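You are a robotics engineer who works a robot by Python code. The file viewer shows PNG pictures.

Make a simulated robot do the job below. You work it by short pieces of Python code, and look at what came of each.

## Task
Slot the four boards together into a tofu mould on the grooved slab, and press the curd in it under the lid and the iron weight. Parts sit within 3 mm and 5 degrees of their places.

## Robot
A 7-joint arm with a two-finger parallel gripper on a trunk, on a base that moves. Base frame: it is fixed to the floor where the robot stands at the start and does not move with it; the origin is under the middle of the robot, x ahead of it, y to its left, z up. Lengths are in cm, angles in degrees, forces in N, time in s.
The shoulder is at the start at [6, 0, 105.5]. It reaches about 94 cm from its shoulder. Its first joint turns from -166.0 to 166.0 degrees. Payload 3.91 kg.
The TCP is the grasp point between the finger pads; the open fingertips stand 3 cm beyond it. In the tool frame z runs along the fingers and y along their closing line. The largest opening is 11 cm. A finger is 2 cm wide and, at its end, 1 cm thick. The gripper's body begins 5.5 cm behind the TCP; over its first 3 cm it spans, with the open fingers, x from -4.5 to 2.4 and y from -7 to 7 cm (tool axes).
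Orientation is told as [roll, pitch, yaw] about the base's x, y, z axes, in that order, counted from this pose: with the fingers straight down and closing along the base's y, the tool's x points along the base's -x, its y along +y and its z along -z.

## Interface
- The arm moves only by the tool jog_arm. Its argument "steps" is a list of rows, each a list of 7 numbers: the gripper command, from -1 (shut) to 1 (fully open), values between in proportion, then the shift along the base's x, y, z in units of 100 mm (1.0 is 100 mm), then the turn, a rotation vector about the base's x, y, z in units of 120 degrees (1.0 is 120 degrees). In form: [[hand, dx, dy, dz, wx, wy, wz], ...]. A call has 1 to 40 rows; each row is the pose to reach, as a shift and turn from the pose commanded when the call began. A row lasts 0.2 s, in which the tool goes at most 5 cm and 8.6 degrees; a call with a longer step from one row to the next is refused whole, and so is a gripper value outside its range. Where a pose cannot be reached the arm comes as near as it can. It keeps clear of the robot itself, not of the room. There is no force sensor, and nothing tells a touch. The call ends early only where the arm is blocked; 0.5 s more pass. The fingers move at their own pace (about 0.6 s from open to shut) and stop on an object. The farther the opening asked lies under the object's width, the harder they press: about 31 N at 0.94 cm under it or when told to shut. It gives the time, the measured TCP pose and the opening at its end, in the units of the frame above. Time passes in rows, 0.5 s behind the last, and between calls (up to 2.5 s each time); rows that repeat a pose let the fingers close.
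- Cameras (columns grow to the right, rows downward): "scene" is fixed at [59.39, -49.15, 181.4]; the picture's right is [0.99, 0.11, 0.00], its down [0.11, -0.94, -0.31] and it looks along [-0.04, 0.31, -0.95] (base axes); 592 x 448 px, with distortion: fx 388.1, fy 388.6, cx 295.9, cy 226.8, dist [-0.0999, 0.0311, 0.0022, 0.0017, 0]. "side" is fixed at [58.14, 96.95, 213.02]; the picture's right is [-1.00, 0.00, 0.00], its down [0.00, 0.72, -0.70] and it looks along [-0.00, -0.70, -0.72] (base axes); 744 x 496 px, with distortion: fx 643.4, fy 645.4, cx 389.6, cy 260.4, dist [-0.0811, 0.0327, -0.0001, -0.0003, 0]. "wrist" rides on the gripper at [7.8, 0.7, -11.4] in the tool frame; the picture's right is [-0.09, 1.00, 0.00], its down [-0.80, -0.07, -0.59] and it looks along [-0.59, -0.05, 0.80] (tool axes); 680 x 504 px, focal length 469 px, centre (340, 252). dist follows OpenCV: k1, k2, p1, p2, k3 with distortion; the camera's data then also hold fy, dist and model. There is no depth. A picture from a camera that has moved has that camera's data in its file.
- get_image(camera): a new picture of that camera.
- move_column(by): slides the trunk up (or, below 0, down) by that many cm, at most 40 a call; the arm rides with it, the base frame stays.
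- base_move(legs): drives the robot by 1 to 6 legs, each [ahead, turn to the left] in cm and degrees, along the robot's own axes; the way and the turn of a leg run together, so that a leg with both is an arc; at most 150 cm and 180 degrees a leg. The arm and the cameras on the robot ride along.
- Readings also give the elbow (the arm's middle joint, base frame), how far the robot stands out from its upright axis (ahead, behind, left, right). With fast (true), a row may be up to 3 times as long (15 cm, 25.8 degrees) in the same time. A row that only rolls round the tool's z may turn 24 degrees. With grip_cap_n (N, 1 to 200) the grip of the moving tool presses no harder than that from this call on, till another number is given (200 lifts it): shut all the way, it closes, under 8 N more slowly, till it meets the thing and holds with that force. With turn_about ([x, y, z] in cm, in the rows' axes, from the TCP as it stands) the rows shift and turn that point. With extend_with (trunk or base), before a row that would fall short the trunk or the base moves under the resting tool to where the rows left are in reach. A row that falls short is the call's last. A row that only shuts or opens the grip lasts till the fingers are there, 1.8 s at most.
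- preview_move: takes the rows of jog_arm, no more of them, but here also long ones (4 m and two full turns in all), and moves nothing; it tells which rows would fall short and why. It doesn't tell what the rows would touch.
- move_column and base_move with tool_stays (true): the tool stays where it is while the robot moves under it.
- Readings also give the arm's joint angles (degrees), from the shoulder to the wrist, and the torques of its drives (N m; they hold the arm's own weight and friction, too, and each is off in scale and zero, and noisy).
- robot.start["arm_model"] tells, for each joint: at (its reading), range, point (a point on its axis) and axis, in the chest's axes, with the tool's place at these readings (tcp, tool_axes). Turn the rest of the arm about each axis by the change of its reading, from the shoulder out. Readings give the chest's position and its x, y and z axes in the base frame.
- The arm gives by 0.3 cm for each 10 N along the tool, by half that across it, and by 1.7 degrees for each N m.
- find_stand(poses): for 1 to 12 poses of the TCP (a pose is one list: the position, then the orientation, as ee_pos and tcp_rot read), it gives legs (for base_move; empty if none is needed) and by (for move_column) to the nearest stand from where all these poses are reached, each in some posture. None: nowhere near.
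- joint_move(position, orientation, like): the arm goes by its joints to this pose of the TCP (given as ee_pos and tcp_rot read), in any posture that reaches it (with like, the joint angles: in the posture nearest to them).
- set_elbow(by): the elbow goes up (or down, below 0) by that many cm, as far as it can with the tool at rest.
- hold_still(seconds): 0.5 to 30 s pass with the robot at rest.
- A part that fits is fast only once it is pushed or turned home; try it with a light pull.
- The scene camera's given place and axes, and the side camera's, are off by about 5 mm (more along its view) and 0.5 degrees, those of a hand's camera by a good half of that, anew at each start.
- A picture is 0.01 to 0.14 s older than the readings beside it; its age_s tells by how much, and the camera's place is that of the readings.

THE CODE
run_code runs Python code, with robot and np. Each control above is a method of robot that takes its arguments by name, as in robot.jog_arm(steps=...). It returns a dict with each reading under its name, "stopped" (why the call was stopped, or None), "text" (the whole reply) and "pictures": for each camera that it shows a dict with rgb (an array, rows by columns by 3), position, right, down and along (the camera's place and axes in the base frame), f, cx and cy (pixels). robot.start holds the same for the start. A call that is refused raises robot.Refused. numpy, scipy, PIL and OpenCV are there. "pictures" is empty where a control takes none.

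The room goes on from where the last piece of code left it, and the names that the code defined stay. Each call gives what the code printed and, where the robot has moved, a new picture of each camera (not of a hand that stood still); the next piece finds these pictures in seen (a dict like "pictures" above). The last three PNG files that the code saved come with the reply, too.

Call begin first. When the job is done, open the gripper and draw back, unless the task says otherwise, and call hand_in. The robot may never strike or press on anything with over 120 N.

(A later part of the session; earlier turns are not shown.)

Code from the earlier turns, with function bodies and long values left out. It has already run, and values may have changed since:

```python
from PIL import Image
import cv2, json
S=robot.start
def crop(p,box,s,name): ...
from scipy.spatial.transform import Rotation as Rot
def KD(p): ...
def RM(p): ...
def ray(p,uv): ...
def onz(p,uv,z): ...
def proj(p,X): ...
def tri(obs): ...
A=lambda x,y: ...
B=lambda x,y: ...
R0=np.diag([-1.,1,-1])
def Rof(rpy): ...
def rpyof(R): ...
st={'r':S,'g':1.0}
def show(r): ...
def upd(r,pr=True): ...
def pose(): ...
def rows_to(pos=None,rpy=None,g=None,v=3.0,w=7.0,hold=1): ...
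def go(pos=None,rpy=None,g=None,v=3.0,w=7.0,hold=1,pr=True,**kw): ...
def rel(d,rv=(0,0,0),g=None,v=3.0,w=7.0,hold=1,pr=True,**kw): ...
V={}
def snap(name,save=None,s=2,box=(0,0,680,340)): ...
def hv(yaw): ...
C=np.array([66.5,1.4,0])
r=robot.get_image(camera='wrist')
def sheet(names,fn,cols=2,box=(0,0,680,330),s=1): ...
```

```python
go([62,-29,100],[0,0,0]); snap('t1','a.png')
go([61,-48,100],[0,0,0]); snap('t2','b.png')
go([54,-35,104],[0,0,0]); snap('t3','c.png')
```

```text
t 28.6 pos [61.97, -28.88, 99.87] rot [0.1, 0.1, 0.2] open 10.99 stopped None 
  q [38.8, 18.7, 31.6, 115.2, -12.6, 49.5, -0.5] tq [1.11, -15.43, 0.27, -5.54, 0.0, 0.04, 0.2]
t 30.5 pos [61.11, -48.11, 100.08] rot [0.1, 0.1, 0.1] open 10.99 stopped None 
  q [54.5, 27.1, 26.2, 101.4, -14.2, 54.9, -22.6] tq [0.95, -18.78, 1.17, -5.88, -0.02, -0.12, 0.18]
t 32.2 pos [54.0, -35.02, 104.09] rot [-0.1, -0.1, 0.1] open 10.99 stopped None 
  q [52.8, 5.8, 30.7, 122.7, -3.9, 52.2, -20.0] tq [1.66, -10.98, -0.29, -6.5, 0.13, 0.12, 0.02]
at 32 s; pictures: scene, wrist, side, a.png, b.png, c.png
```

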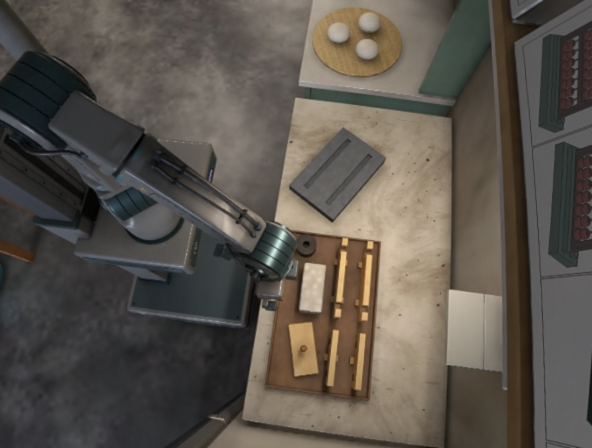

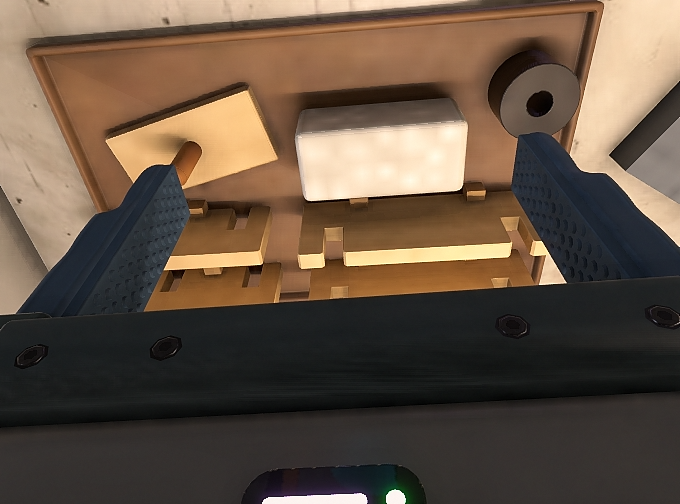

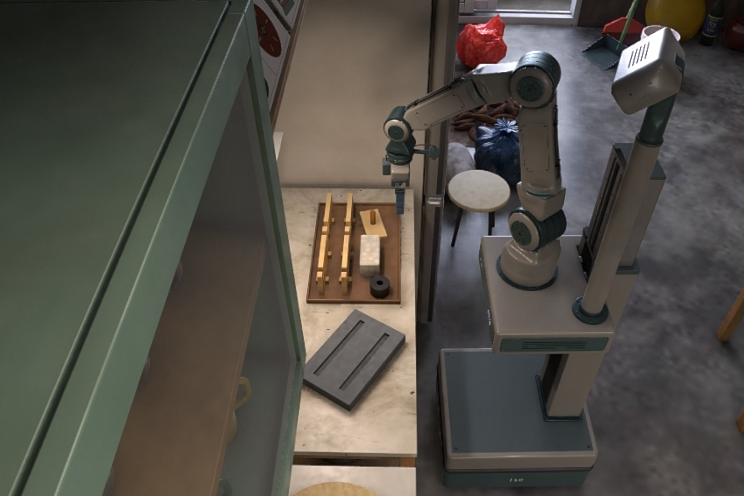

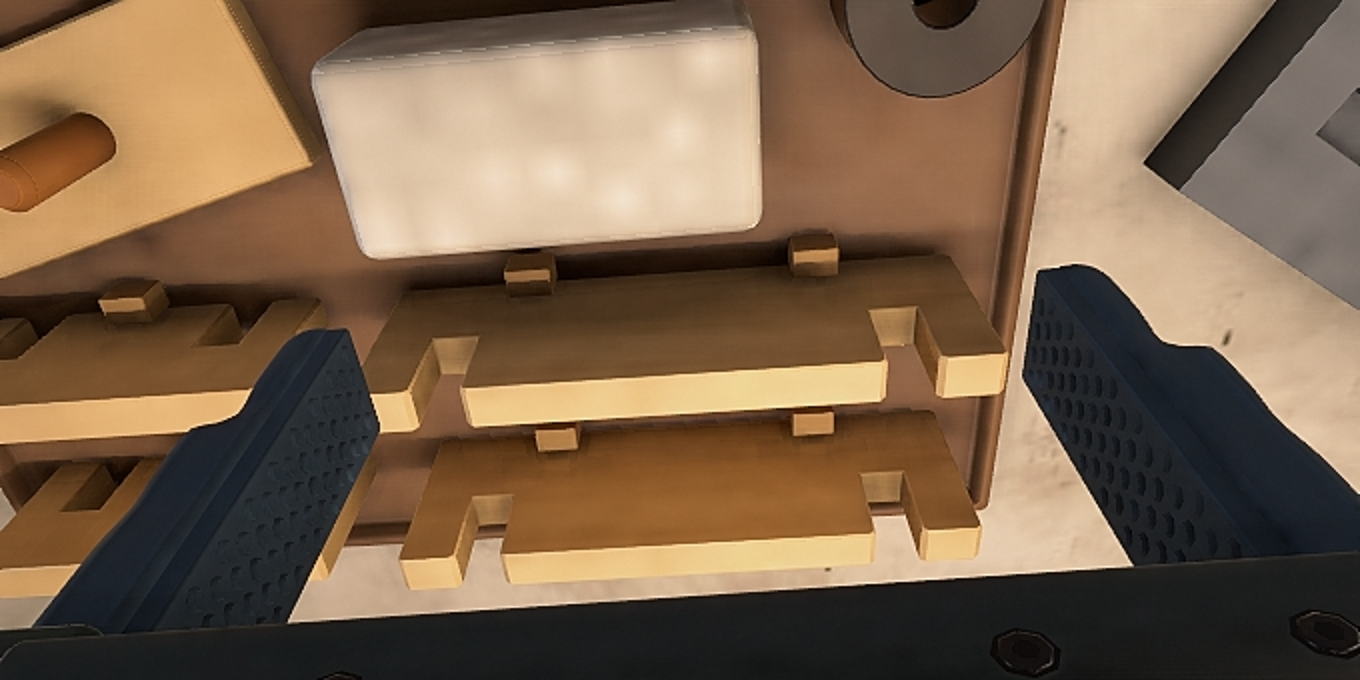

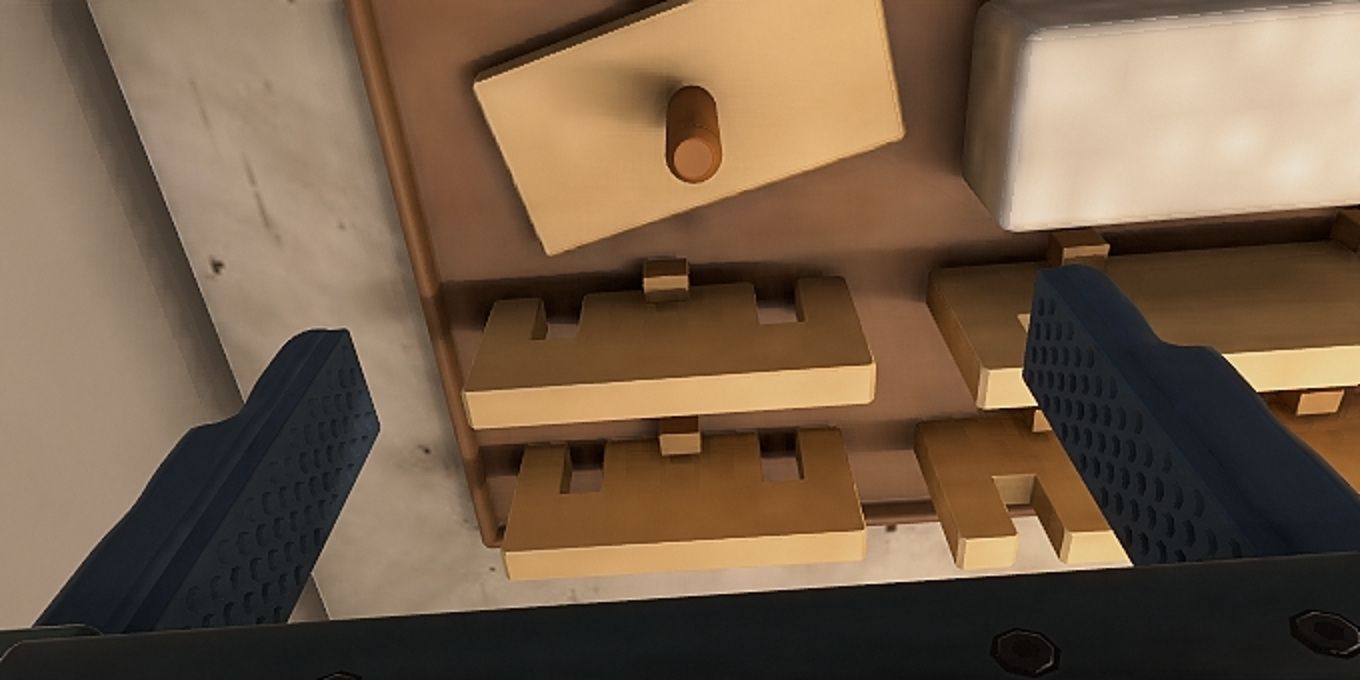

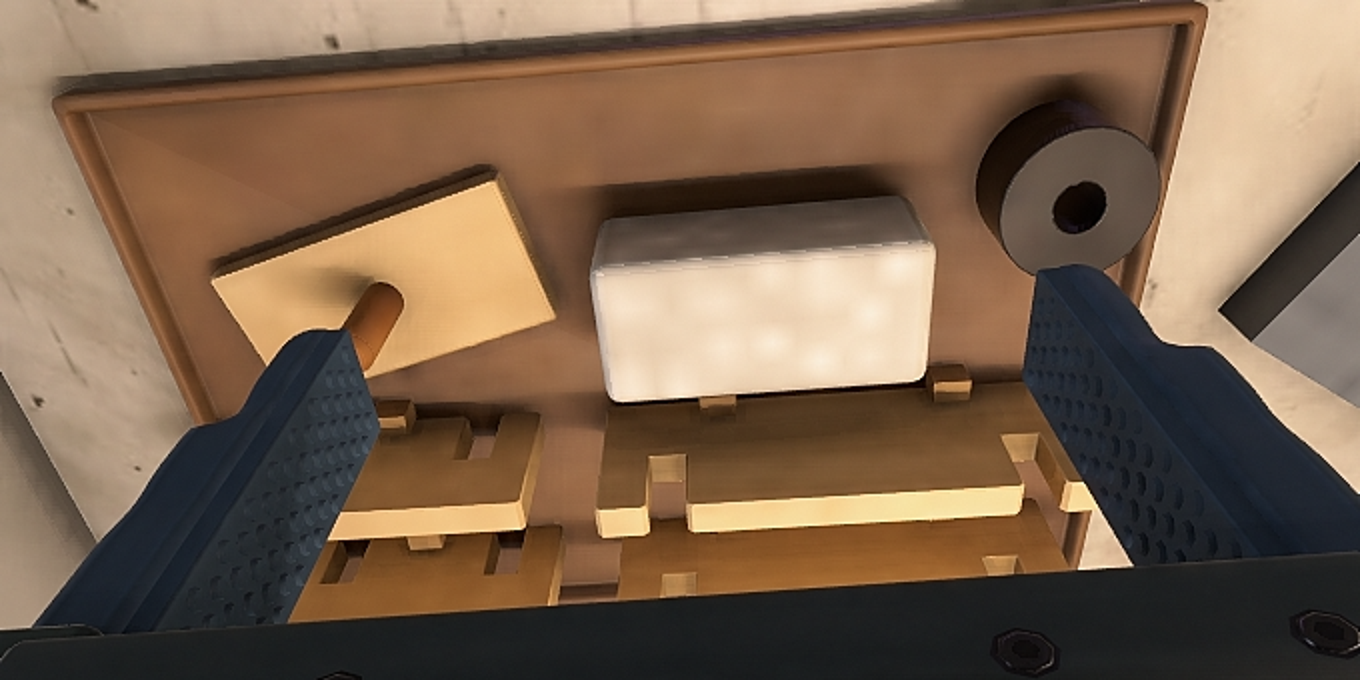

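```python
go([68,-48,98],[0,0,0]); snap('t4')
go([68,-29,98],[0,0,0]); snap('t5')
go([72,-36,100],[0,0,90]); snap('t6')
go([70,-48,100],[0,0,60]); snap('t7')
go([66,-38,102],[0,0,0],pr=False)
go([70,-22,100],[0,0,-90]); snap('t8')
go([70,-42,100],[0,0,-90]); snap('t9')
sheet(['t4','t5','t6','t7','t8','t9'],'a.png')
```

```text
t 34.1 pos [67.84, -47.94, 98.05] rot [0.0, 0.0, 0.1] open 10.99 stopped None 
  q [47.7, 36.3, 25.5, 90.0, -17.6, 57.7, -17.1] tq [1.64, -21.58, 1.47, -5.93, -0.05, -0.09, 0.14]
t 35.9 pos [68.14, -29.01, 97.82] rot [-0.2, -0.1, -0.5] open 10.99 stopped None 
  q [32.4, 28.0, 28.1, 104.8, -16.8, 51.2, 4.1] tq [1.42, -19.41, 1.83, -6.04, 0.21, 0.11, 0.01]
t 39.0 pos [72.03, -36.0, 100.14] rot [0.1, 0.0, 90.4] open 10.99 stopped None 
  q [49.6, 40.0, 48.9, 91.1, -32.6, 64.2, -83.1] tq [1.19, -20.63, 3.72, -5.9, -0.03, -0.08, 0.05]
t 40.6 pos [69.95, -48.07, 99.87] rot [-0.1, 0.1, 59.6] open 10.99 stopped None 
  q [54.5, 40.8, 39.7, 84.3, -27.7, 64.8, -69.3] tq [0.94, -22.37, 3.07, -5.54, -0.08, -0.05, 0.11]
t 46.0 pos [69.89, -22.08, 99.98] rot [0.2, 0.0, -90.1] open 10.99 stopped None 
  q [11.9, 25.6, 12.5, 101.4, -6.7, 53.4, 93.5] tq [1.55, -18.82, 0.47, -6.67, 0.06, -0.01, 0.03]
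t 48.0 pos [70.0, -41.94, 100.03] rot [0.2, 0.1, -90.0] open 10.99 stopped None 
  q [30.5, 31.6, 9.4, 90.9, -5.6, 57.9, 70.6] tq [0.88, -21.45, -0.06, -5.99, -0.04, -0.11, 0.19]
at 48 s; pictures: scene, wrist, side, a.png
```

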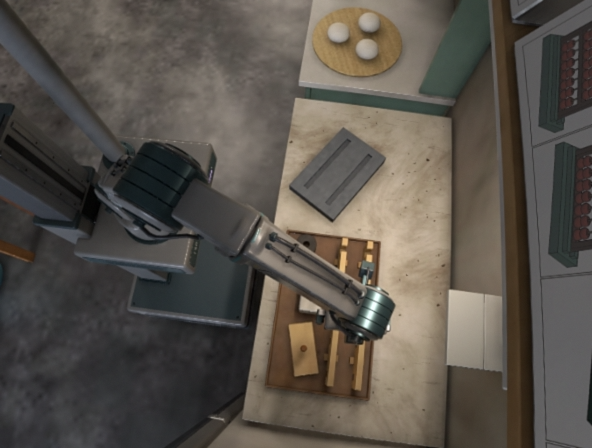

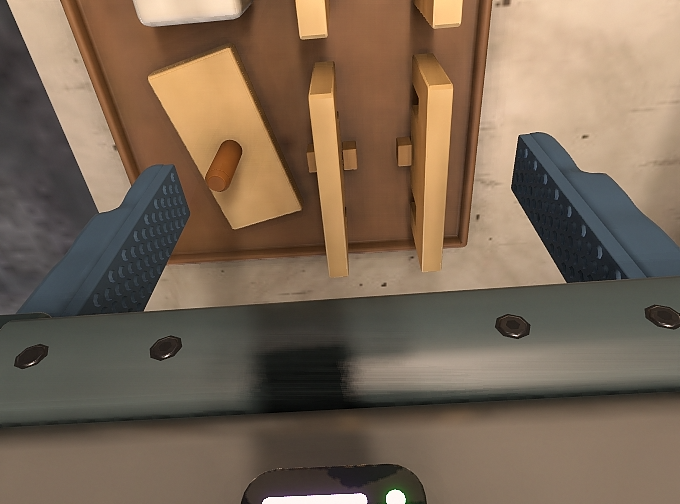

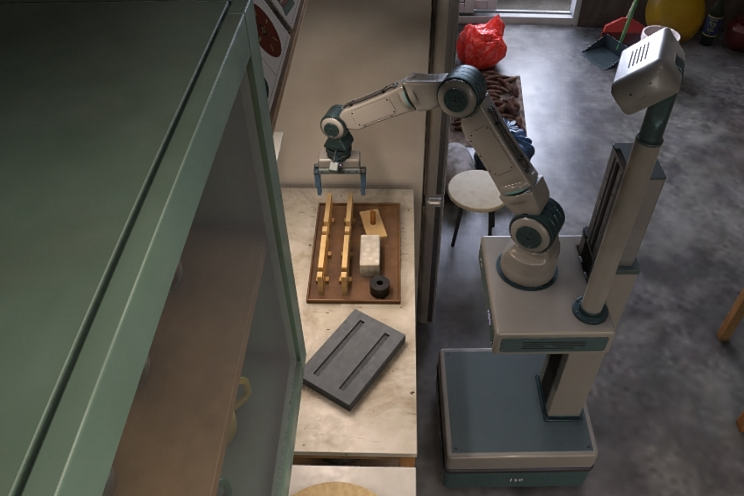

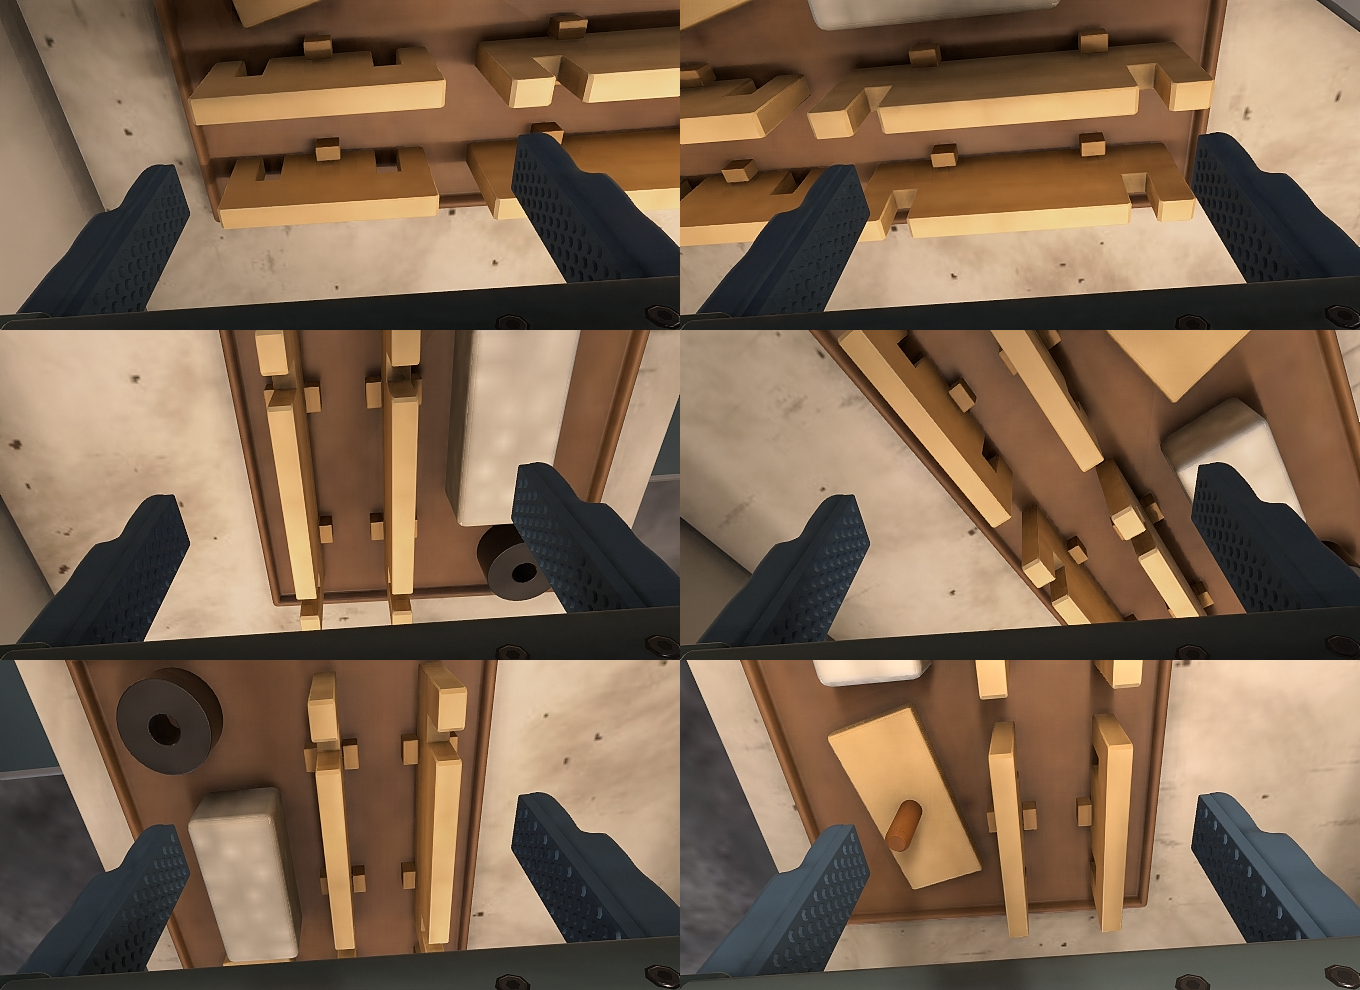

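```python
from scipy.optimize import least_squares
from scipy.ndimage import map_coordinates, gaussian_filter
H=lambda x,y:(x/2-.25,y/2-.25)
for nm,a in {'g1 far-in':[('s1',H(1026,121)),('s2',H(983,302)),('s3',H(792,440))],'g2 far-out':[('s1',H(996,356)),('s2',H(828,451)),('s3',H(613,451))],
 'g2 near-out':[('s1',H(421,397)),('s2',H(346,105)),('s4',(273,54))],'slab c':[('s1',H(382,477)),('s2',H(229,145)),('s4',(210,16))]}.items():
    print(nm,*tri([(V[k],uv) for k,uv in a]))
maskopen=np.ones((504,680),np.uint8)
cv2.fillPoly(maskopen,[np.array([(0,310),(15,308),(55,250),(90,208),(118,200),(143,162),(178,159),(195,213),(154,306),(560,278),(506,190),(514,130),(545,127),(580,167),(612,170),(680,242),(680,504),(0,504)],np.int32)],0)
def camcorr(p,c,e=None):
    # c: rotvec(deg) and shift (cm) in the camera frame
    R=RM(p); pos=np.array(p['position'],float)
    if e is not None: c=np.array(c)+e
    return Rot.from_rotvec(c[:3],degrees=True).as_matrix()@R, pos+R.T@c[3:6]
def pj(p,RP,X):
    R,pos=RP; c=(X-pos)@R.T
    return np.stack([p['f']*c[...,0]/c[...,2]+p['cx'],p['f']*c[...,1]/c[...,2]+p['cy']],-1)
def rect(c,u,v,a,b):
    P=[c+u*a*i+v*b*j for i,j in((-1,-1),(1,-1),(1,1),(-1,1))]
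    return [(P[i],P[(i+1)%4]) for i in range(4)]
def slabm(x):
    c=np.array(x[:3]);u=hv(x[3]);v=hv(x[3]+90)
    return np.array(rect(c,u,v,x[4]/2,x[5]/2)+rect(c+v*x[8]/2,u,v,x[6]/2,x[7]/2)+rect(c-v*x[8]/2,u,v,x[6]/2,x[7]/2))
def draw(p,RP,segs,s=2,box=(0,0,680,330),col=(0,255,0)):
    im=np.array(Image.fromarray(p['rgb']).crop(box).resize((int((box[2]-box[0])*s),int((box[3]-box[1])*s)),Image.BICUBIC))
    for sg in segs:
        if ((np.array(sg)-RP[1])@RP[0][2]).min()<1: continue
        q=(pj(p,RP,np.array(sg))-np.array(box[:2])+OFF+.5)*s-.5
        cv2.line(im,tuple(np.round(q[0]*16).astype(int).tolist()),tuple(np.round(q[1]*16).astype(int).tolist()),col,1,cv2.LINE_AA,4)
    return im
OFF=0.0
def grid(ims,fn,cols=2):
    h,w=ims[0].shape[:2]; out=np.zeros((h*((len(ims)+cols-1)//cols),w*cols,3),np.uint8)
    for i,a in enumerate(ims): out[(i//cols)*h:(i//cols+1)*h,(i%cols)*w:(i%cols+1)*w]=a
    Image.fromarray(out).save(fn)
xs=np.array([66.5,1.4,80.5,56.9,25,15.5,20.1,1.7,7.8])
grid([draw(V[k],camcorr(V[k],np.zeros(6)),slabm(xs),1) for k in ['s1','s2','s3','s4','s5','s7']],'a.png')
```

```text
g1 far-in [69.26 12.17 79.76] [0.29, 0.28, 0.19]
g2 far-out [76.06  7.7  79.79] [0.27, 0.3, 0.27]
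g2 near-out [64.41 -9.85 79.98] [0.17, 0.11, 0.09]
slab c [ 65.97 -13.81  79.92] [0.15, 0.08, 0.12]
at 48 s; pictures: a.png
```

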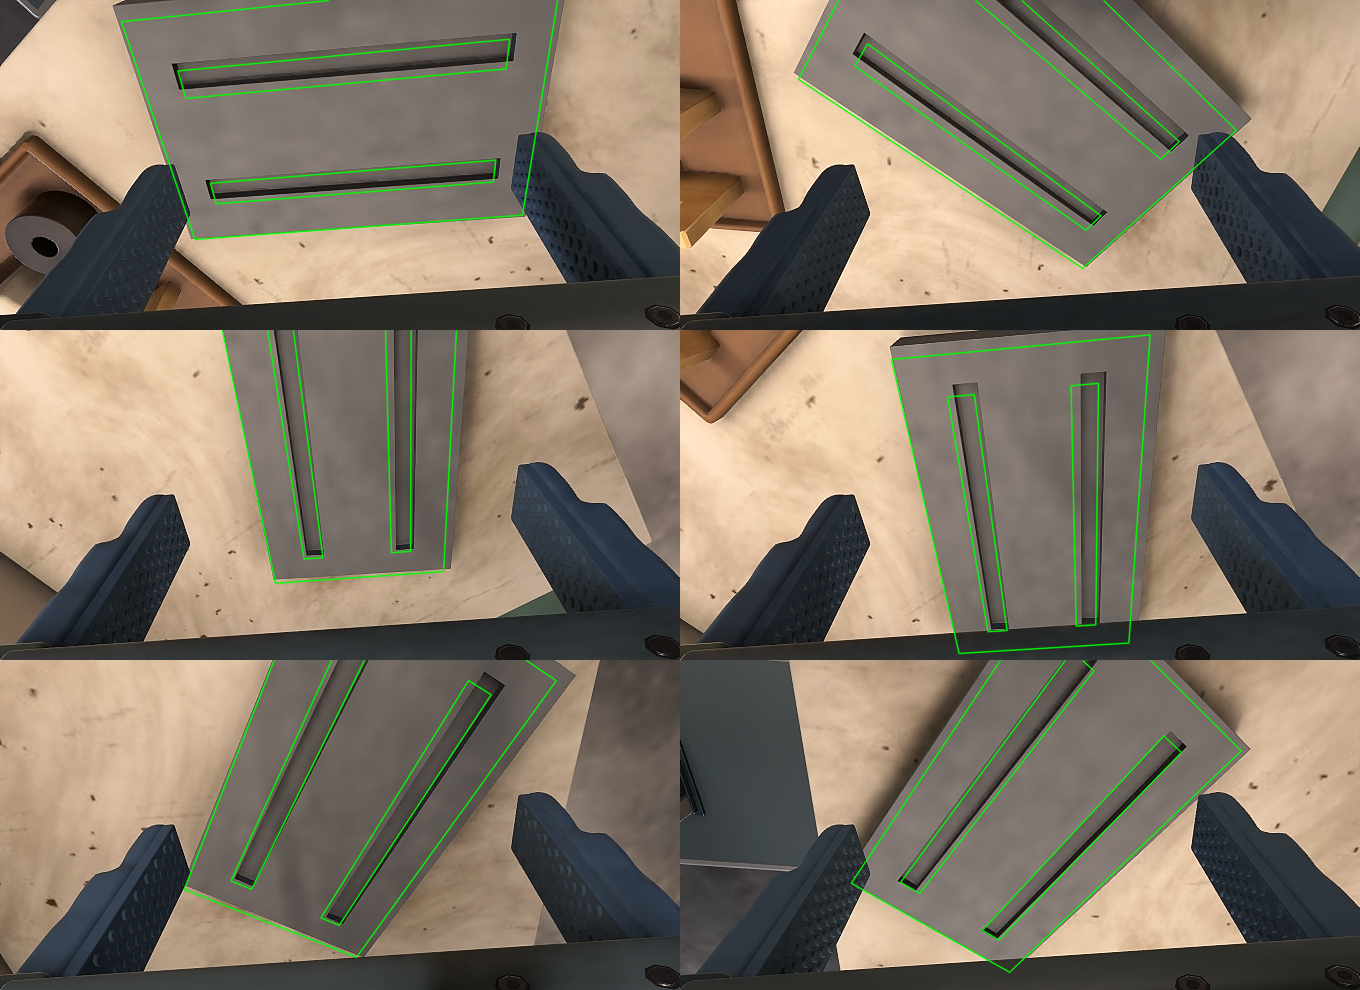

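```python
def spt(x,k):
    c=np.array(x[:3]);u=hv(x[3]);v=hv(x[3]+90)
    if k[0]=='S': return c+u*k[1]*x[4]/2+v*k[2]*x[5]/2
    return c+u*k[1]*x[6]/2+v*k[2]*(x[8]/2+(x[7]/2 if k[0]=='o' else -x[7]/2))
ob={'s1':[(('o',-1,1),H(344,127)),(('i',-1,1),H(358,178)),(('o',1,1),H(1033,66)),(('i',1,1),H(1026,121)),(('i',-1,-1),H(411,361)),(('o',-1,-1),H(421,397)),(('i',1,-1),H(1001,316)),(('o',1,-1),H(996,356)),(('S',-1,1),H(226,11)),(('S',-1,-1),H(382,477))],
's2':[(('i',-1,-1),H(369,66)),(('o',-1,-1),H(346,105)),(('i',1,-1),H(853,425)),(('o',1,-1),H(828,451)),(('i',1,1),H(983,302)),(('o',1,1),H(1017,271)),(('S',-1,-1),H(229,145)),(('S',1,-1),H(813,534)),(('S',1,1),H(1142,238))],
's3':[(('S',1,-1),H(547,498)),(('S',1,1),H(901,477)),(('o',1,-1),H(613,451)),(('i',1,-1),H(648,449)),(('i',1,1),H(792,440)),(('o',1,1),H(828,438))],
's4':[(('o',-1,-1),(273,54)),(('i',-1,-1),(297,53)),(('i',-1,1),(401,43)),(('o',-1,1),(426,42)),(('S',-1,-1),(210,16))],
's5':[(('o',1,-1),(235,219)),(('i',1,-1),(254,226)),(('i',1,1),(326,257)),(('o',1,1),(343,264)),(('o',-1,1),(505,25)),(('i',-1,1),(485,12)),(('S',-1,1),(575,15)),(('S',1,-1),(186,226))],
's6':[(('o',-1,1),(92,31)),(('i',-1,1),(105,69)),(('i',1,1),(579,26))],
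's7':[(('o',-1,1),(218,220)),(('i',-1,1),(235,231)),(('i',-1,-1),(302,269)),(('o',-1,-1),(316,279)),(('o',1,-1),(507,86)),(('i',1,-1),(491,71)),(('S',1,-1),(570,89))]}
names=list(ob)
def res(z,sig=(0.05,0.05)):
    x=z[:9];c=z[9:15];out=[]
    for i,k in enumerate(names):
        e=z[15+6*i:21+6*i];RP=camcorr(V[k],c,e)
        for key,uv in ob[k]: out+=list((pj(V[k],RP,spt(x,key))-uv)/0.6)
        out+=list(e[:3]/sig[0])+list(e[3:]/sig[1])
    out+=list(c[:3]/0.35)+list(c[3:]/0.3)
    return np.array(out)
for sig in[(0.001,0.001),(0.1,0.06)]:
    z0=np.r_[xs,np.zeros(6+6*len(names))]
    f=least_squares(res,z0,args=(sig,));print(sig,f.cost,len(f.fun));print(f.x[:9],f.x[9:15]);print(f.x[15:].reshape(-1,6))
    cov=np.linalg.inv(f.jac.T@f.jac);print('sd',np.sqrt(np.diag(cov))[:15])
zp=f.x
```

```text
(0.001, 0.001) 168.15444153961283 144
[66.24  1.34 81.63 56.83 25.01 15.96 20.27  1.49  7.85] [ 0.26  0.15  0.26 -0.13  0.57 -0.12]
[[-0. -0. -0.  0. -0. -0.]
 [ 0.  0. -0. -0.  0.  0.]
 [ 0. -0. -0.  0.  0. -0.]
 [ 0. -0. -0.  0.  0.  0.]
 [-0.  0.  0. -0. -0. -0.]
 [ 0. -0. -0.  0.  0.  0.]
 [ 0.  0.  0. -0.  0.  0.]]
sd [0.01 0.01 0.3  0.13 0.05 0.04 0.04 0.01 0.02 0.07 0.1  0.12 0.05 0.18 0.24]
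(0.1, 0.06) 35.02311030626154 144
[66.25  1.35 81.18 56.6  25.01 15.95 20.28  1.5   7.83] [ 0.3   0.14  0.05 -0.15  0.3   0.21]
[[-0.07 -0.07  0.08  0.01 -0.03 -0.03]
 [ 0.    0.18 -0.23 -0.05  0.01  0.04]
 [ 0.01 -0.11  0.05  0.05  0.    0.  ]
 [ 0.03 -0.05  0.05  0.02  0.02  0.  ]
 [-0.02  0.05  0.02 -0.03 -0.02 -0.04]
 [ 0.03 -0.   -0.07  0.02  0.02  0.03]
 [ 0.04  0.02  0.1  -0.03  0.    0.01]]
sd [0.04 0.04 0.36 0.32 0.17 0.11 0.14 0.02 0.05 0.14 0.22 0.27 0.11 0.2  0.25]
at 48 s; pictures: none, as the robot has not moved
```

```python
def look(T,rpy,dist=30,uv=(345,135)):
    R=Rof(rpy);p=V['s1'];Rt=Rof(p['rot'])
    d=Rt.T@ray(p,uv)[1]; cpos=np.array([7.8,.7,-11.4])
    return np.array(T)-R@(cpos+d*dist)
T=[66.25,1.35,81.2]
go([66,-20,103],[0,0,-45],pr=False)
for nm,rpy in [('s8',[0,25,-33]),('s9',[0,-25,-33]),('s10',[25,0,-20]),('s11',[-25,0,-20]),('s12',[0,25,57])]:
    P=look(T,rpy,33); pv=robot.preview_move(steps=rows_to(P,rpy)[0])['text'];print(nm,P,pv)
    if pv.startswith('every'):
        go(P,rpy); snap(nm)
sheet([k for k in ['s8','s9','s10','s11','s12'] if k in V],'a.png')
```

```text
s8 [ 69.47  -0.63 100.53] every row is in reach
t 52.0 pos [69.61, -0.62, 100.61] rot [-0.3, 25.0, -33.2] open 10.99 stopped None 
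  q [6.3, 42.6, 33.7, 80.9, -1.7, 76.7, 56.5] tq [1.43, -23.04, 3.0, -5.38, 0.65, 0.18, 0.04]
s9 [55.93  8.17 96.52] every row is in reach
t 54.0 pos [56.01, 8.23, 96.4] rot [0.1, -24.9, -33.1] open 10.99 stopped None 
  q [-35.5, 23.3, 15.7, 116.8, -44.7, 46.9, 116.0] tq [0.53, -17.55, 0.46, -4.83, -0.27, 0.14, 0.07]
s10 [59.06 -4.54 98.56] every row is in reach
t 55.9 pos [59.03, -4.57, 98.55] rot [24.9, 0.0, -19.5] open 10.99 stopped None 
  q [34.8, 18.8, 52.5, 128.3, 12.8, 26.2, 23.2] tq [1.14, -11.69, 1.78, -5.15, 0.35, -0.28, 0.13]
s11 [64.59 10.64 98.48] every row is in reach
t 58.1 pos [64.61, 10.64, 98.42] rot [-25.1, -0.2, -20.5] open 10.99 stopped None 
  q [-26.0, 45.2, 22.3, 75.1, -25.8, 86.7, 73.0] tq [2.06, -24.4, 1.52, -5.56, 0.01, 0.43, 0.07]
s12 [ 68.23   4.57 100.53] every row is in reach
t 60.8 pos [68.11, 4.57, 100.58] rot [0.3, 24.9, 57.5] open 10.99 stopped None 
  q [-9.3, 48.4, 39.2, 72.6, -33.4, 94.0, -7.4] tq [1.05, -24.13, 2.73, -5.77, -0.02, 0.61, 0.1]
at 61 s; pictures: scene, wrist, side, a.png
```

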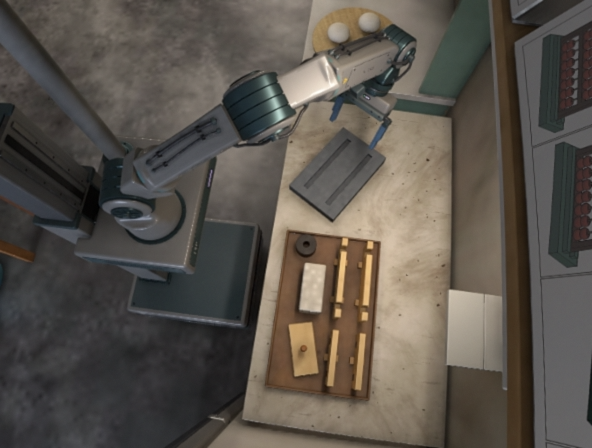

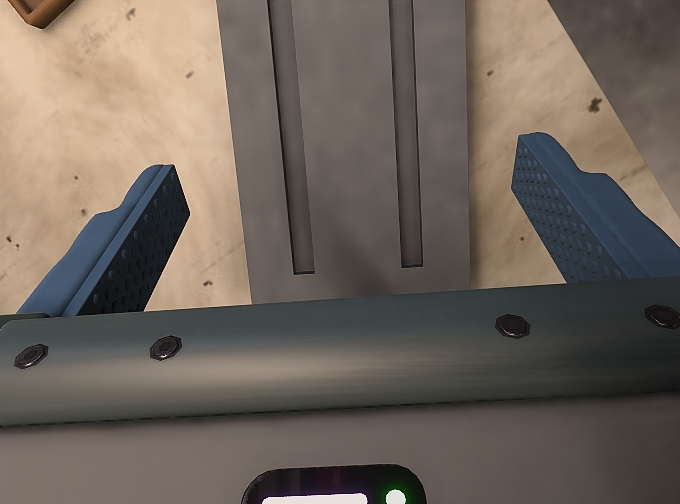

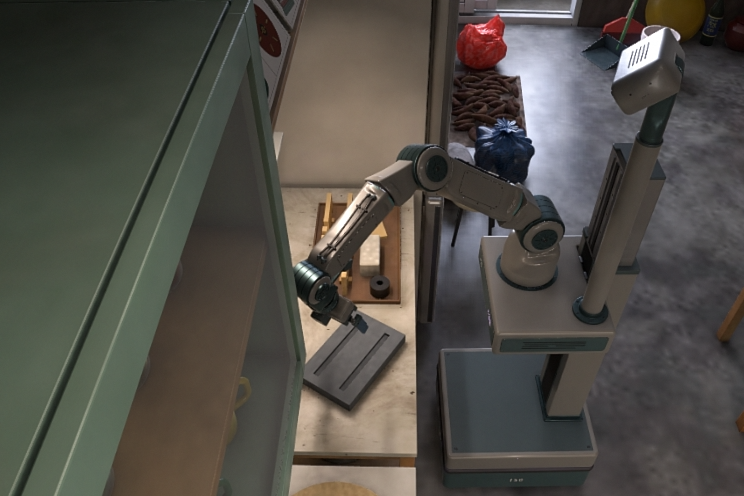

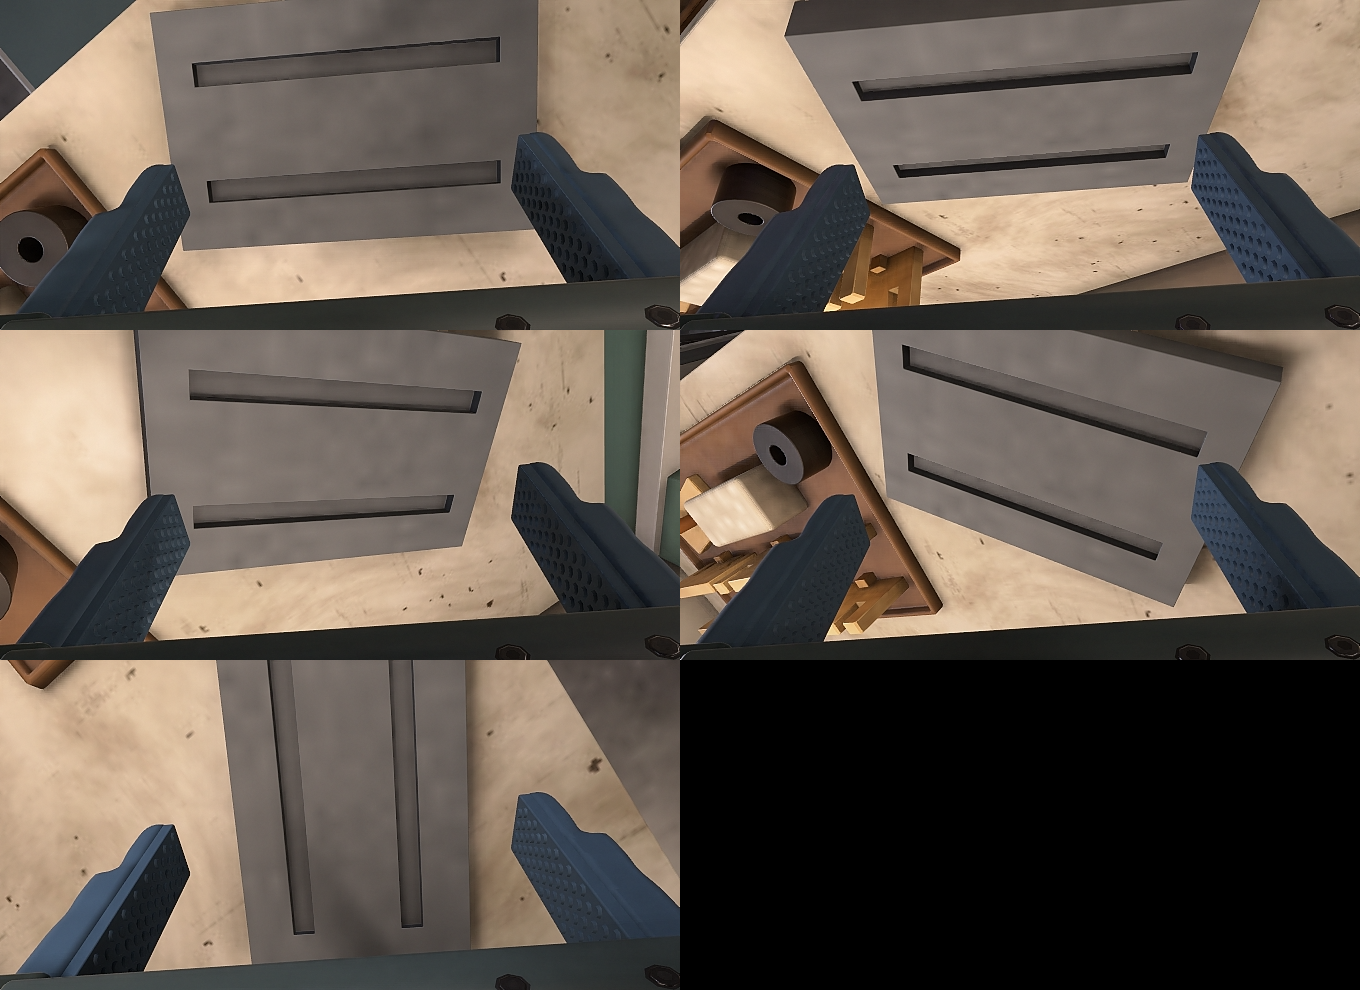

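```python
go([66,-12,101],[0,0,70])
ob['s8']=[(('o',-1,1),(192,63)),(('i',-1,1),(195,87)),(('o',1,1),(500,37)),(('i',1,1),(500,62)),(('i',-1,-1),(207,181)),(('o',-1,-1),(209,203)),(('i',1,-1),(501,160)),(('o',1,-1),(501,182)),(('S',-1,1),(150,13)),(('S',-1,-1),(182,250))]
ob['s9']=[(('o',-1,1),(172,81)),(('i',-1,1),(181,101)),(('o',1,1),(518,52)),(('i',1,1),(512,73)),(('i',-1,-1),(213,165)),(('o',-1,-1),(219,178)),(('i',1,-1),(490,144)),(('o',1,-1),(486,157)),(('S',-1,1),(105,36))]
ob['s10']=[(('o',-1,1),(189,40)),(('i',-1,1),(190,69)),(('o',1,1),(481,62)),(('i',1,1),(476,83)),(('i',-1,-1),(193,176)),(('o',-1,-1),(194,198)),(('i',1,-1),(454,164)),(('o',1,-1),(450,182)),(('S',1,1),(519,13)),(('S',1,-1),(462,216))]
ob['s11']=[(('o',-1,1),(222,15)),(('i',-1,1),(224,37)),(('o',1,1),(527,102)),(('i',1,1),(519,126)),(('i',-1,-1),(227,123)),(('o',-1,-1),(228,139)),(('i',1,-1),(482,213)),(('o',1,-1),(477,230)),(('S',1,-1),(492,276))]
ob['s12']=[(('o',1,-1),(293,275)),(('i',1,-1),(314,274)),(('i',1,1),(402,268)),(('o',1,1),(423,267))]
names=list(ob)
f=least_squares(res,np.r_[zp[:15],np.zeros(6*len(names))],args=((0.1,0.06),));print(f.cost,len(f.fun),f.x[:9],f.x[9:15]);zp=f.x
def gray(p):
    if 'G' not in p: p['G']=np.stack([gaussian_filter(p['rgb'][...,i].astype(float),0.7) for i in range(3)],-1)
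    return p['G']
def findedges(p,RP,segs,mask,rng=3.0,step=4,thr=3.0,trim=2.0,sign=None):
    G=gray(p);out=[];ts=np.arange(-rng-1,rng+1.01,0.25)
    for si,sg in enumerate(segs):
        if ((sg-RP[1])@RP[0][2]).min()<1: continue
        q=pj(p,RP,sg);L=np.linalg.norm(q[1]-q[0])
        if L<2*trim+1: continue
        n=int(min(max(2,L/step),60));d=(q[1]-q[0])/L;nr=np.array([-d[1],d[0]])
        for t in np.linspace(trim/L,1-trim/L,n):
            a=pj(p,RP,sg[0]+(sg[1]-sg[0])*t)
            if not(rng+2<a[0]<678-rng and rng+1<a[1]<500-rng) or not mask[int(a[1]),int(a[0])]: continue
            pr=0
            for o in(-1,0,1):
                xy=a+np.outer(ts,nr)+o*d
                pr=pr+np.stack([map_coordinates(G[...,i],[xy[:,1],xy[:,0]],order=1) for i in range(3)],-1)/3
            dg=pr[4:]-pr[:-4];g=np.linalg.norm(dg,axis=1)/1.732;tt=ts[2:-2]
            if sign is not None and sign[si]: g=np.where(dg.sum(1)*sign[si]>0,g,0)
            w=g*np.exp(-0.5*(tt/(rng*1.0))**2);i=np.argmax(w)
            while 0<i<len(g)-1 and max(g[i-1],g[i+1])>g[i]: i+=1 if g[i+1]>g[i-1] else -1
            if i<2 or i>len(g)-3 or g[i]<thr: continue
            ww=np.clip(g[max(0,i-3):i+4]-0.6*g[i],0,None);s=(ww*tt[max(0,i-3):i+4]).sum()/ww.sum()
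            out.append((si,t,*(a+s*nr),*nr))
    return np.array(out).reshape(-1,6)
def eres(p,RP,segs,E):
    if len(E)==0: return np.zeros(0)
    si=E[:,0].astype(int);X=segs[si,0]+(segs[si,1]-segs[si,0])*E[:,1:2]
    return ((pj(p,RP,X)-E[:,2:4])*E[:,4:6]).sum(1)
def rob(r,c=1.0): return np.sign(r)*c*np.sqrt(np.log1p((r/c)**2))
z=zp.copy()
for it,rng in enumerate([3,2,2]):
    EE={k:findedges(V[k],camcorr(V[k],z[9:15],z[15+6*i:21+6*i]),slabm(z[:9]),maskopen,rng) for i,k in enumerate(names)}
    def r2(z):
        sg=slabm(z[:9]);out=[]
        for i,k in enumerate(names):
            e=z[15+6*i:21+6*i]
            out+=[rob(eres(V[k],camcorr(V[k],z[9:15],e),sg,EE[k]),0.6)/0.8,e[:3]/0.1,e[3:]/0.06]
        return np.concatenate(out+[z[9:12]/0.35,z[12:15]/0.3])
    f=least_squares(r2,z);z=f.x;print(f.cost,len(f.fun),z[:9],z[9:15])
print(z[15:].reshape(-1,6));print('sd',np.sqrt(np.diag(np.linalg.inv(f.jac.T@f.jac)))[:15])
ze=z
grid([draw(V[k],camcorr(V[k],z[9:15],z[15+6*names.index(k):21+6*names.index(k)]),slabm(z[:9]),1) for k in ['s1','s4','s8','s9','s11','s7']],'a.png')
```

```text
t 62.7 pos [66.25, -12.13, 101.19] rot [0.2, -0.2, 69.9] open 10.99 stopped None 
  q [30.3, 29.0, 52.0, 106.7, -26.8, 57.5, -36.8] tq [1.37, -15.81, 2.72, -6.02, -0.02, 0.02, 0.1]
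84.19222150852384 258 [66.29  1.33 80.95 56.44 24.93 15.9  20.23  1.49  7.8 ] [ 0.11  0.14 -0.07 -0.18  0.29  0.48]
140.26329359733626 4627 [66.28  1.32 81.   56.57 24.93 15.93 20.19  1.55  7.78] [ 0.28  0.16  0.05 -0.12  0.21  0.51]
140.21074439023076 4647 [66.28  1.32 81.   56.58 24.93 15.93 20.19  1.55  7.78] [ 0.28  0.16  0.05 -0.12  0.21  0.51]
140.42256252761885 4648 [66.28  1.32 81.   56.58 24.93 15.93 20.19  1.55  7.78] [ 0.28  0.16  0.05 -0.12  0.21  0.51]
[[-0.07 -0.02  0.07  0.02 -0.05  0.01]
 [-0.01  0.24 -0.35 -0.06 -0.03  0.09]
 [-0.04 -0.11  0.1   0.01 -0.    0.01]
 [ 0.04 -0.06  0.07 -0.02 -0.01  0.01]
 [-0.03 -0.05  0.19 -0.06 -0.05  0.02]
 [-0.04  0.03 -0.06  0.03  0.05  0.07]
 [ 0.01  0.    0.09  0.    0.01  0.07]
 [ 0.06 -0.02  0.13  0.01  0.04  0.11]
 [ 0.19 -0.01  0.08 -0.04  0.07 -0.17]
 [-0.02 -0.14  0.07  0.16  0.03 -0.08]
 [-0.05  0.15  0.05 -0.08 -0.05 -0.1 ]
 [ 0.    0.01 -0.43  0.02  0.01 -0.02]]
sd [0.03 0.03 0.08 0.13 0.12 0.07 0.09 0.01 0.04 0.05 0.09 0.11 0.05 0.06 0.16]
at 63 s; pictures: scene, wrist, side, a.png
```

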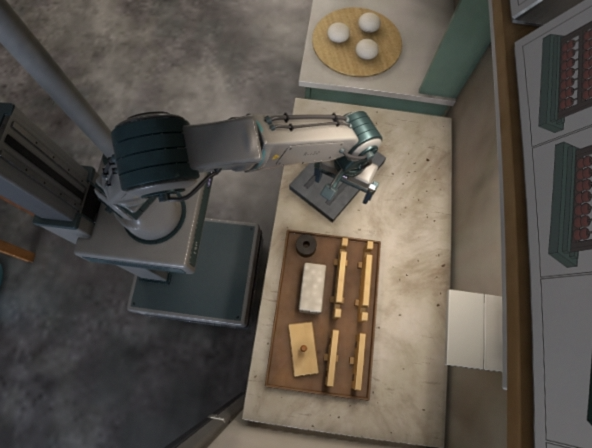

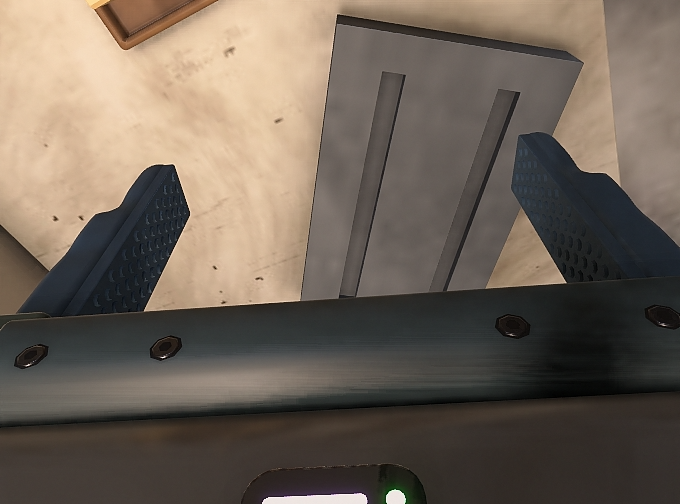

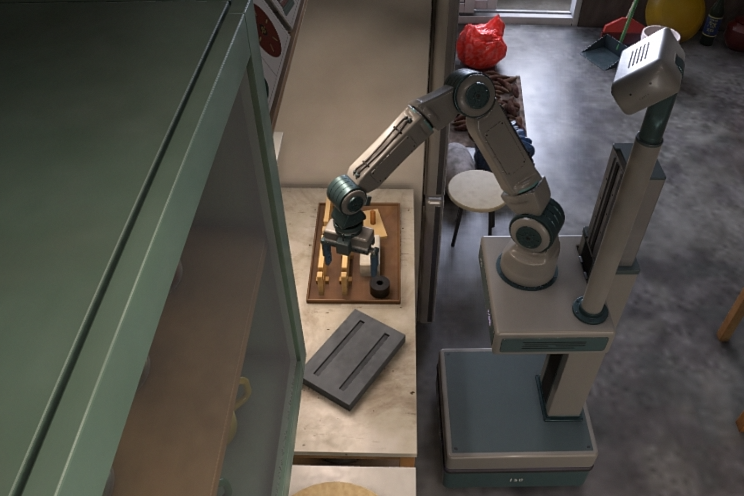

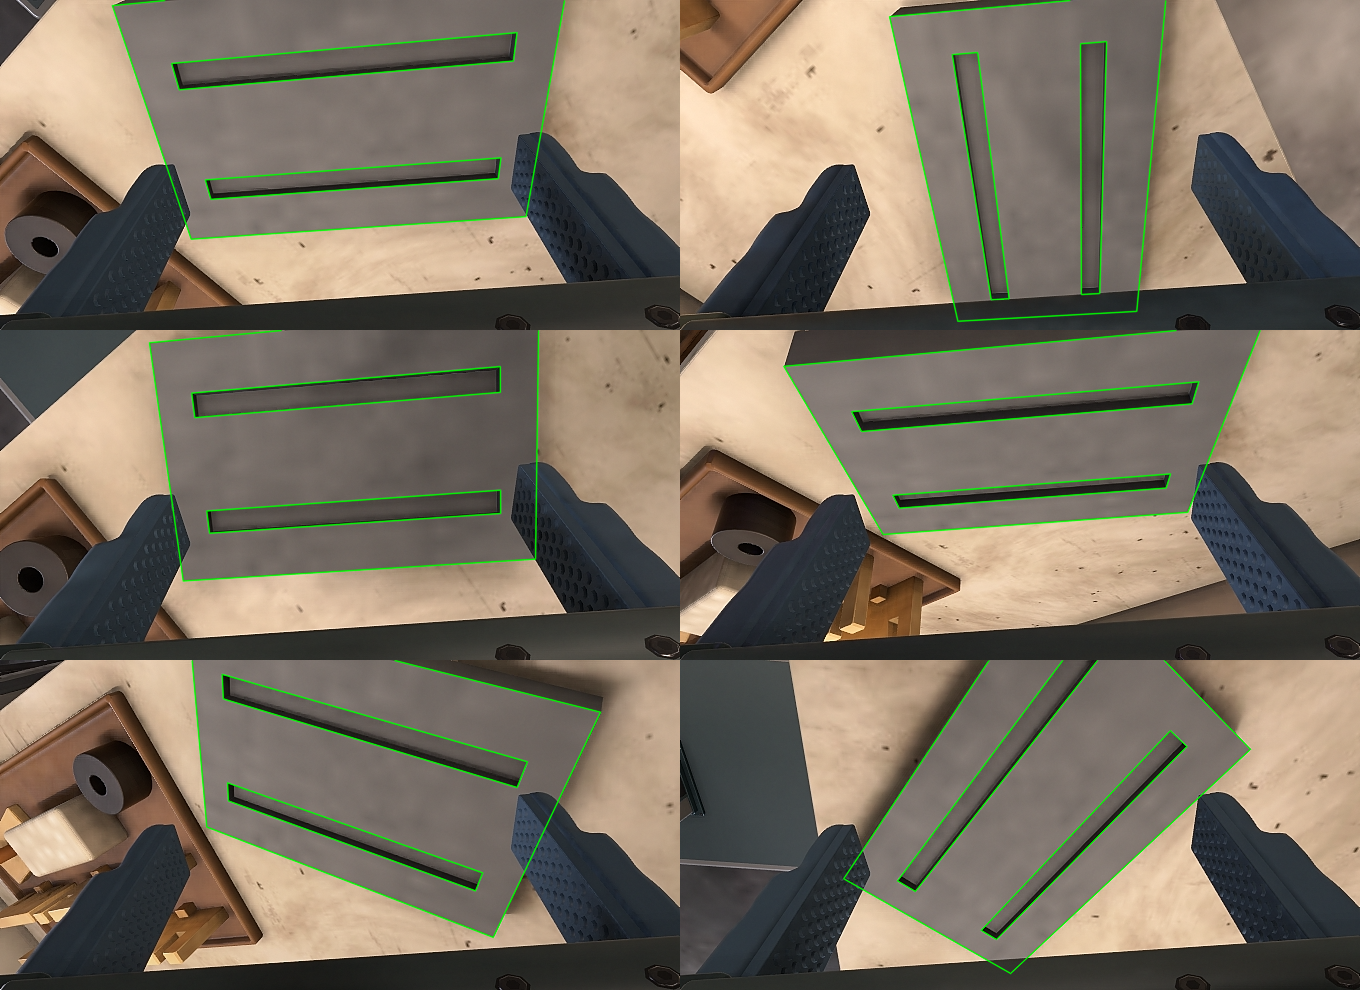

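```python
CC=ze[9:15].copy(); XS=ze[:9].copy()
def RPof(k,e=None): return camcorr(V[k] if isinstance(k,str) else k,CC,e)
def wray(k,uv,RP=None):
    p=V[k] if isinstance(k,str) else k;R,pos=RP or RPof(p);d=R.T@np.array([(uv[0]-p['cx'])/p['f'],(uv[1]-p['cy'])/p['f'],1]);return pos,d/np.linalg.norm(d)
def wtri(obs):
    A=np.zeros((3,3));b=np.zeros(3);rs=[]
    for p,uv in obs:
        o,d=wray(p,uv);M=np.eye(3)-np.outer(d,d);A+=M;b+=M@o;rs.append((o,M))
    X=np.linalg.solve(A,b)
    return X,[round(float(np.linalg.norm(M@(X-o))),2) for o,M in rs]
def wz(k,uv,z,ax=2,RP=None):
    o,d=wray(k,uv,RP);return o+d*(z-o[ax])/d[ax]
print('L1 inner top far +y',*wtri([('t1',H(886,400)),('t5',(458,111)),('t3',H(1022,512)),('t6',(413,265)),('t8',(340,109))]))
print('L1 inner top far -y',*wtri([('t1',H(470,426)),('t5',(205,133)),('t3',H(692,532)),('t8',(354,289))]))
print('L2 inner top far +y',*wtri([('t1',H(874,562)),('t5',(449,222)),('t8',(462,103))]))
print('S1 top far +y',*wtri([('t2',H(874,403)),('t4',(444,105)),('t3',H(526,528)),('t9',(334,93))]))
print('S1 top far -y',*wtri([('t2',H(472,429)),('t4',(195,126)),('t9',(348,276))]))
print('S2 top far +y',*wtri([('t2',H(865,559)),('t4',(438,214)),('t9',(452,85))]))
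print('S2 top far -y',*wtri([('t2',H(510,580)),('t4',(223,228)),('t9',(441,270))]))
print('lid c -y far',*wtri([('t2',H(549,255)),('t9',(302,210)),('t4',(244,27))]))
print('lid c +y far',*wtri([('t2',H(904,136)),('t9',(229,48)),('t3',H(555,317)),('t1',H(312,165))]))
print('peg',*wtri([('t2',H(693,158)),('t9',(217,184))]))
print('weight',*wtri([('t3',H(1079,207)),('t8',(164,70)),('t6',(524,243)),('s8',(30,249))]))
crop(V['t5'],(110,10,540,250),3.2,'a.png');crop(V['t2'],(210,110,560,300),4,'b.png');crop(V['t8'],(280,0,480,300),4,'c.png')
```

```text
L1 inner top far +y [ 69.19 -23.71  86.96] [0.16, 0.29, 0.03, 0.82, 0.52]
L1 inner top far -y [ 69.44 -36.28  86.58] [0.06, 0.17, 0.1, 0.02]
L2 inner top far +y [ 76.06 -23.81  86.59] [0.14, 0.13, 0.02]
S1 top far +y [ 69.58 -42.95  85.29] [0.04, 0.15, 0.02, 0.13]
S1 top far -y [ 69.42 -55.93  85.37] [0.03, 0.04, 0.06]
S2 top far +y [ 76.02 -43.04  85.4 ] [0.01, 0.08, 0.09]
S2 top far -y [ 75.99 -56.02  85.28] [0.05, 0.07, 0.08]
lid c -y far [ 66.   -53.52  79.73] [0.1, 0.16, 0.1]
lid c +y far [ 63.1  -41.32  79.72] [0.11, 0.1, 0.03, 0.06]
peg [ 61.7  -48.15  84.76] [0.1, 0.1]
weight [ 59.34 -21.67  82.29] [0.02, 0.13, 0.07, 0.08]
at 63 s; pictures: a.png, b.png, c.png
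```

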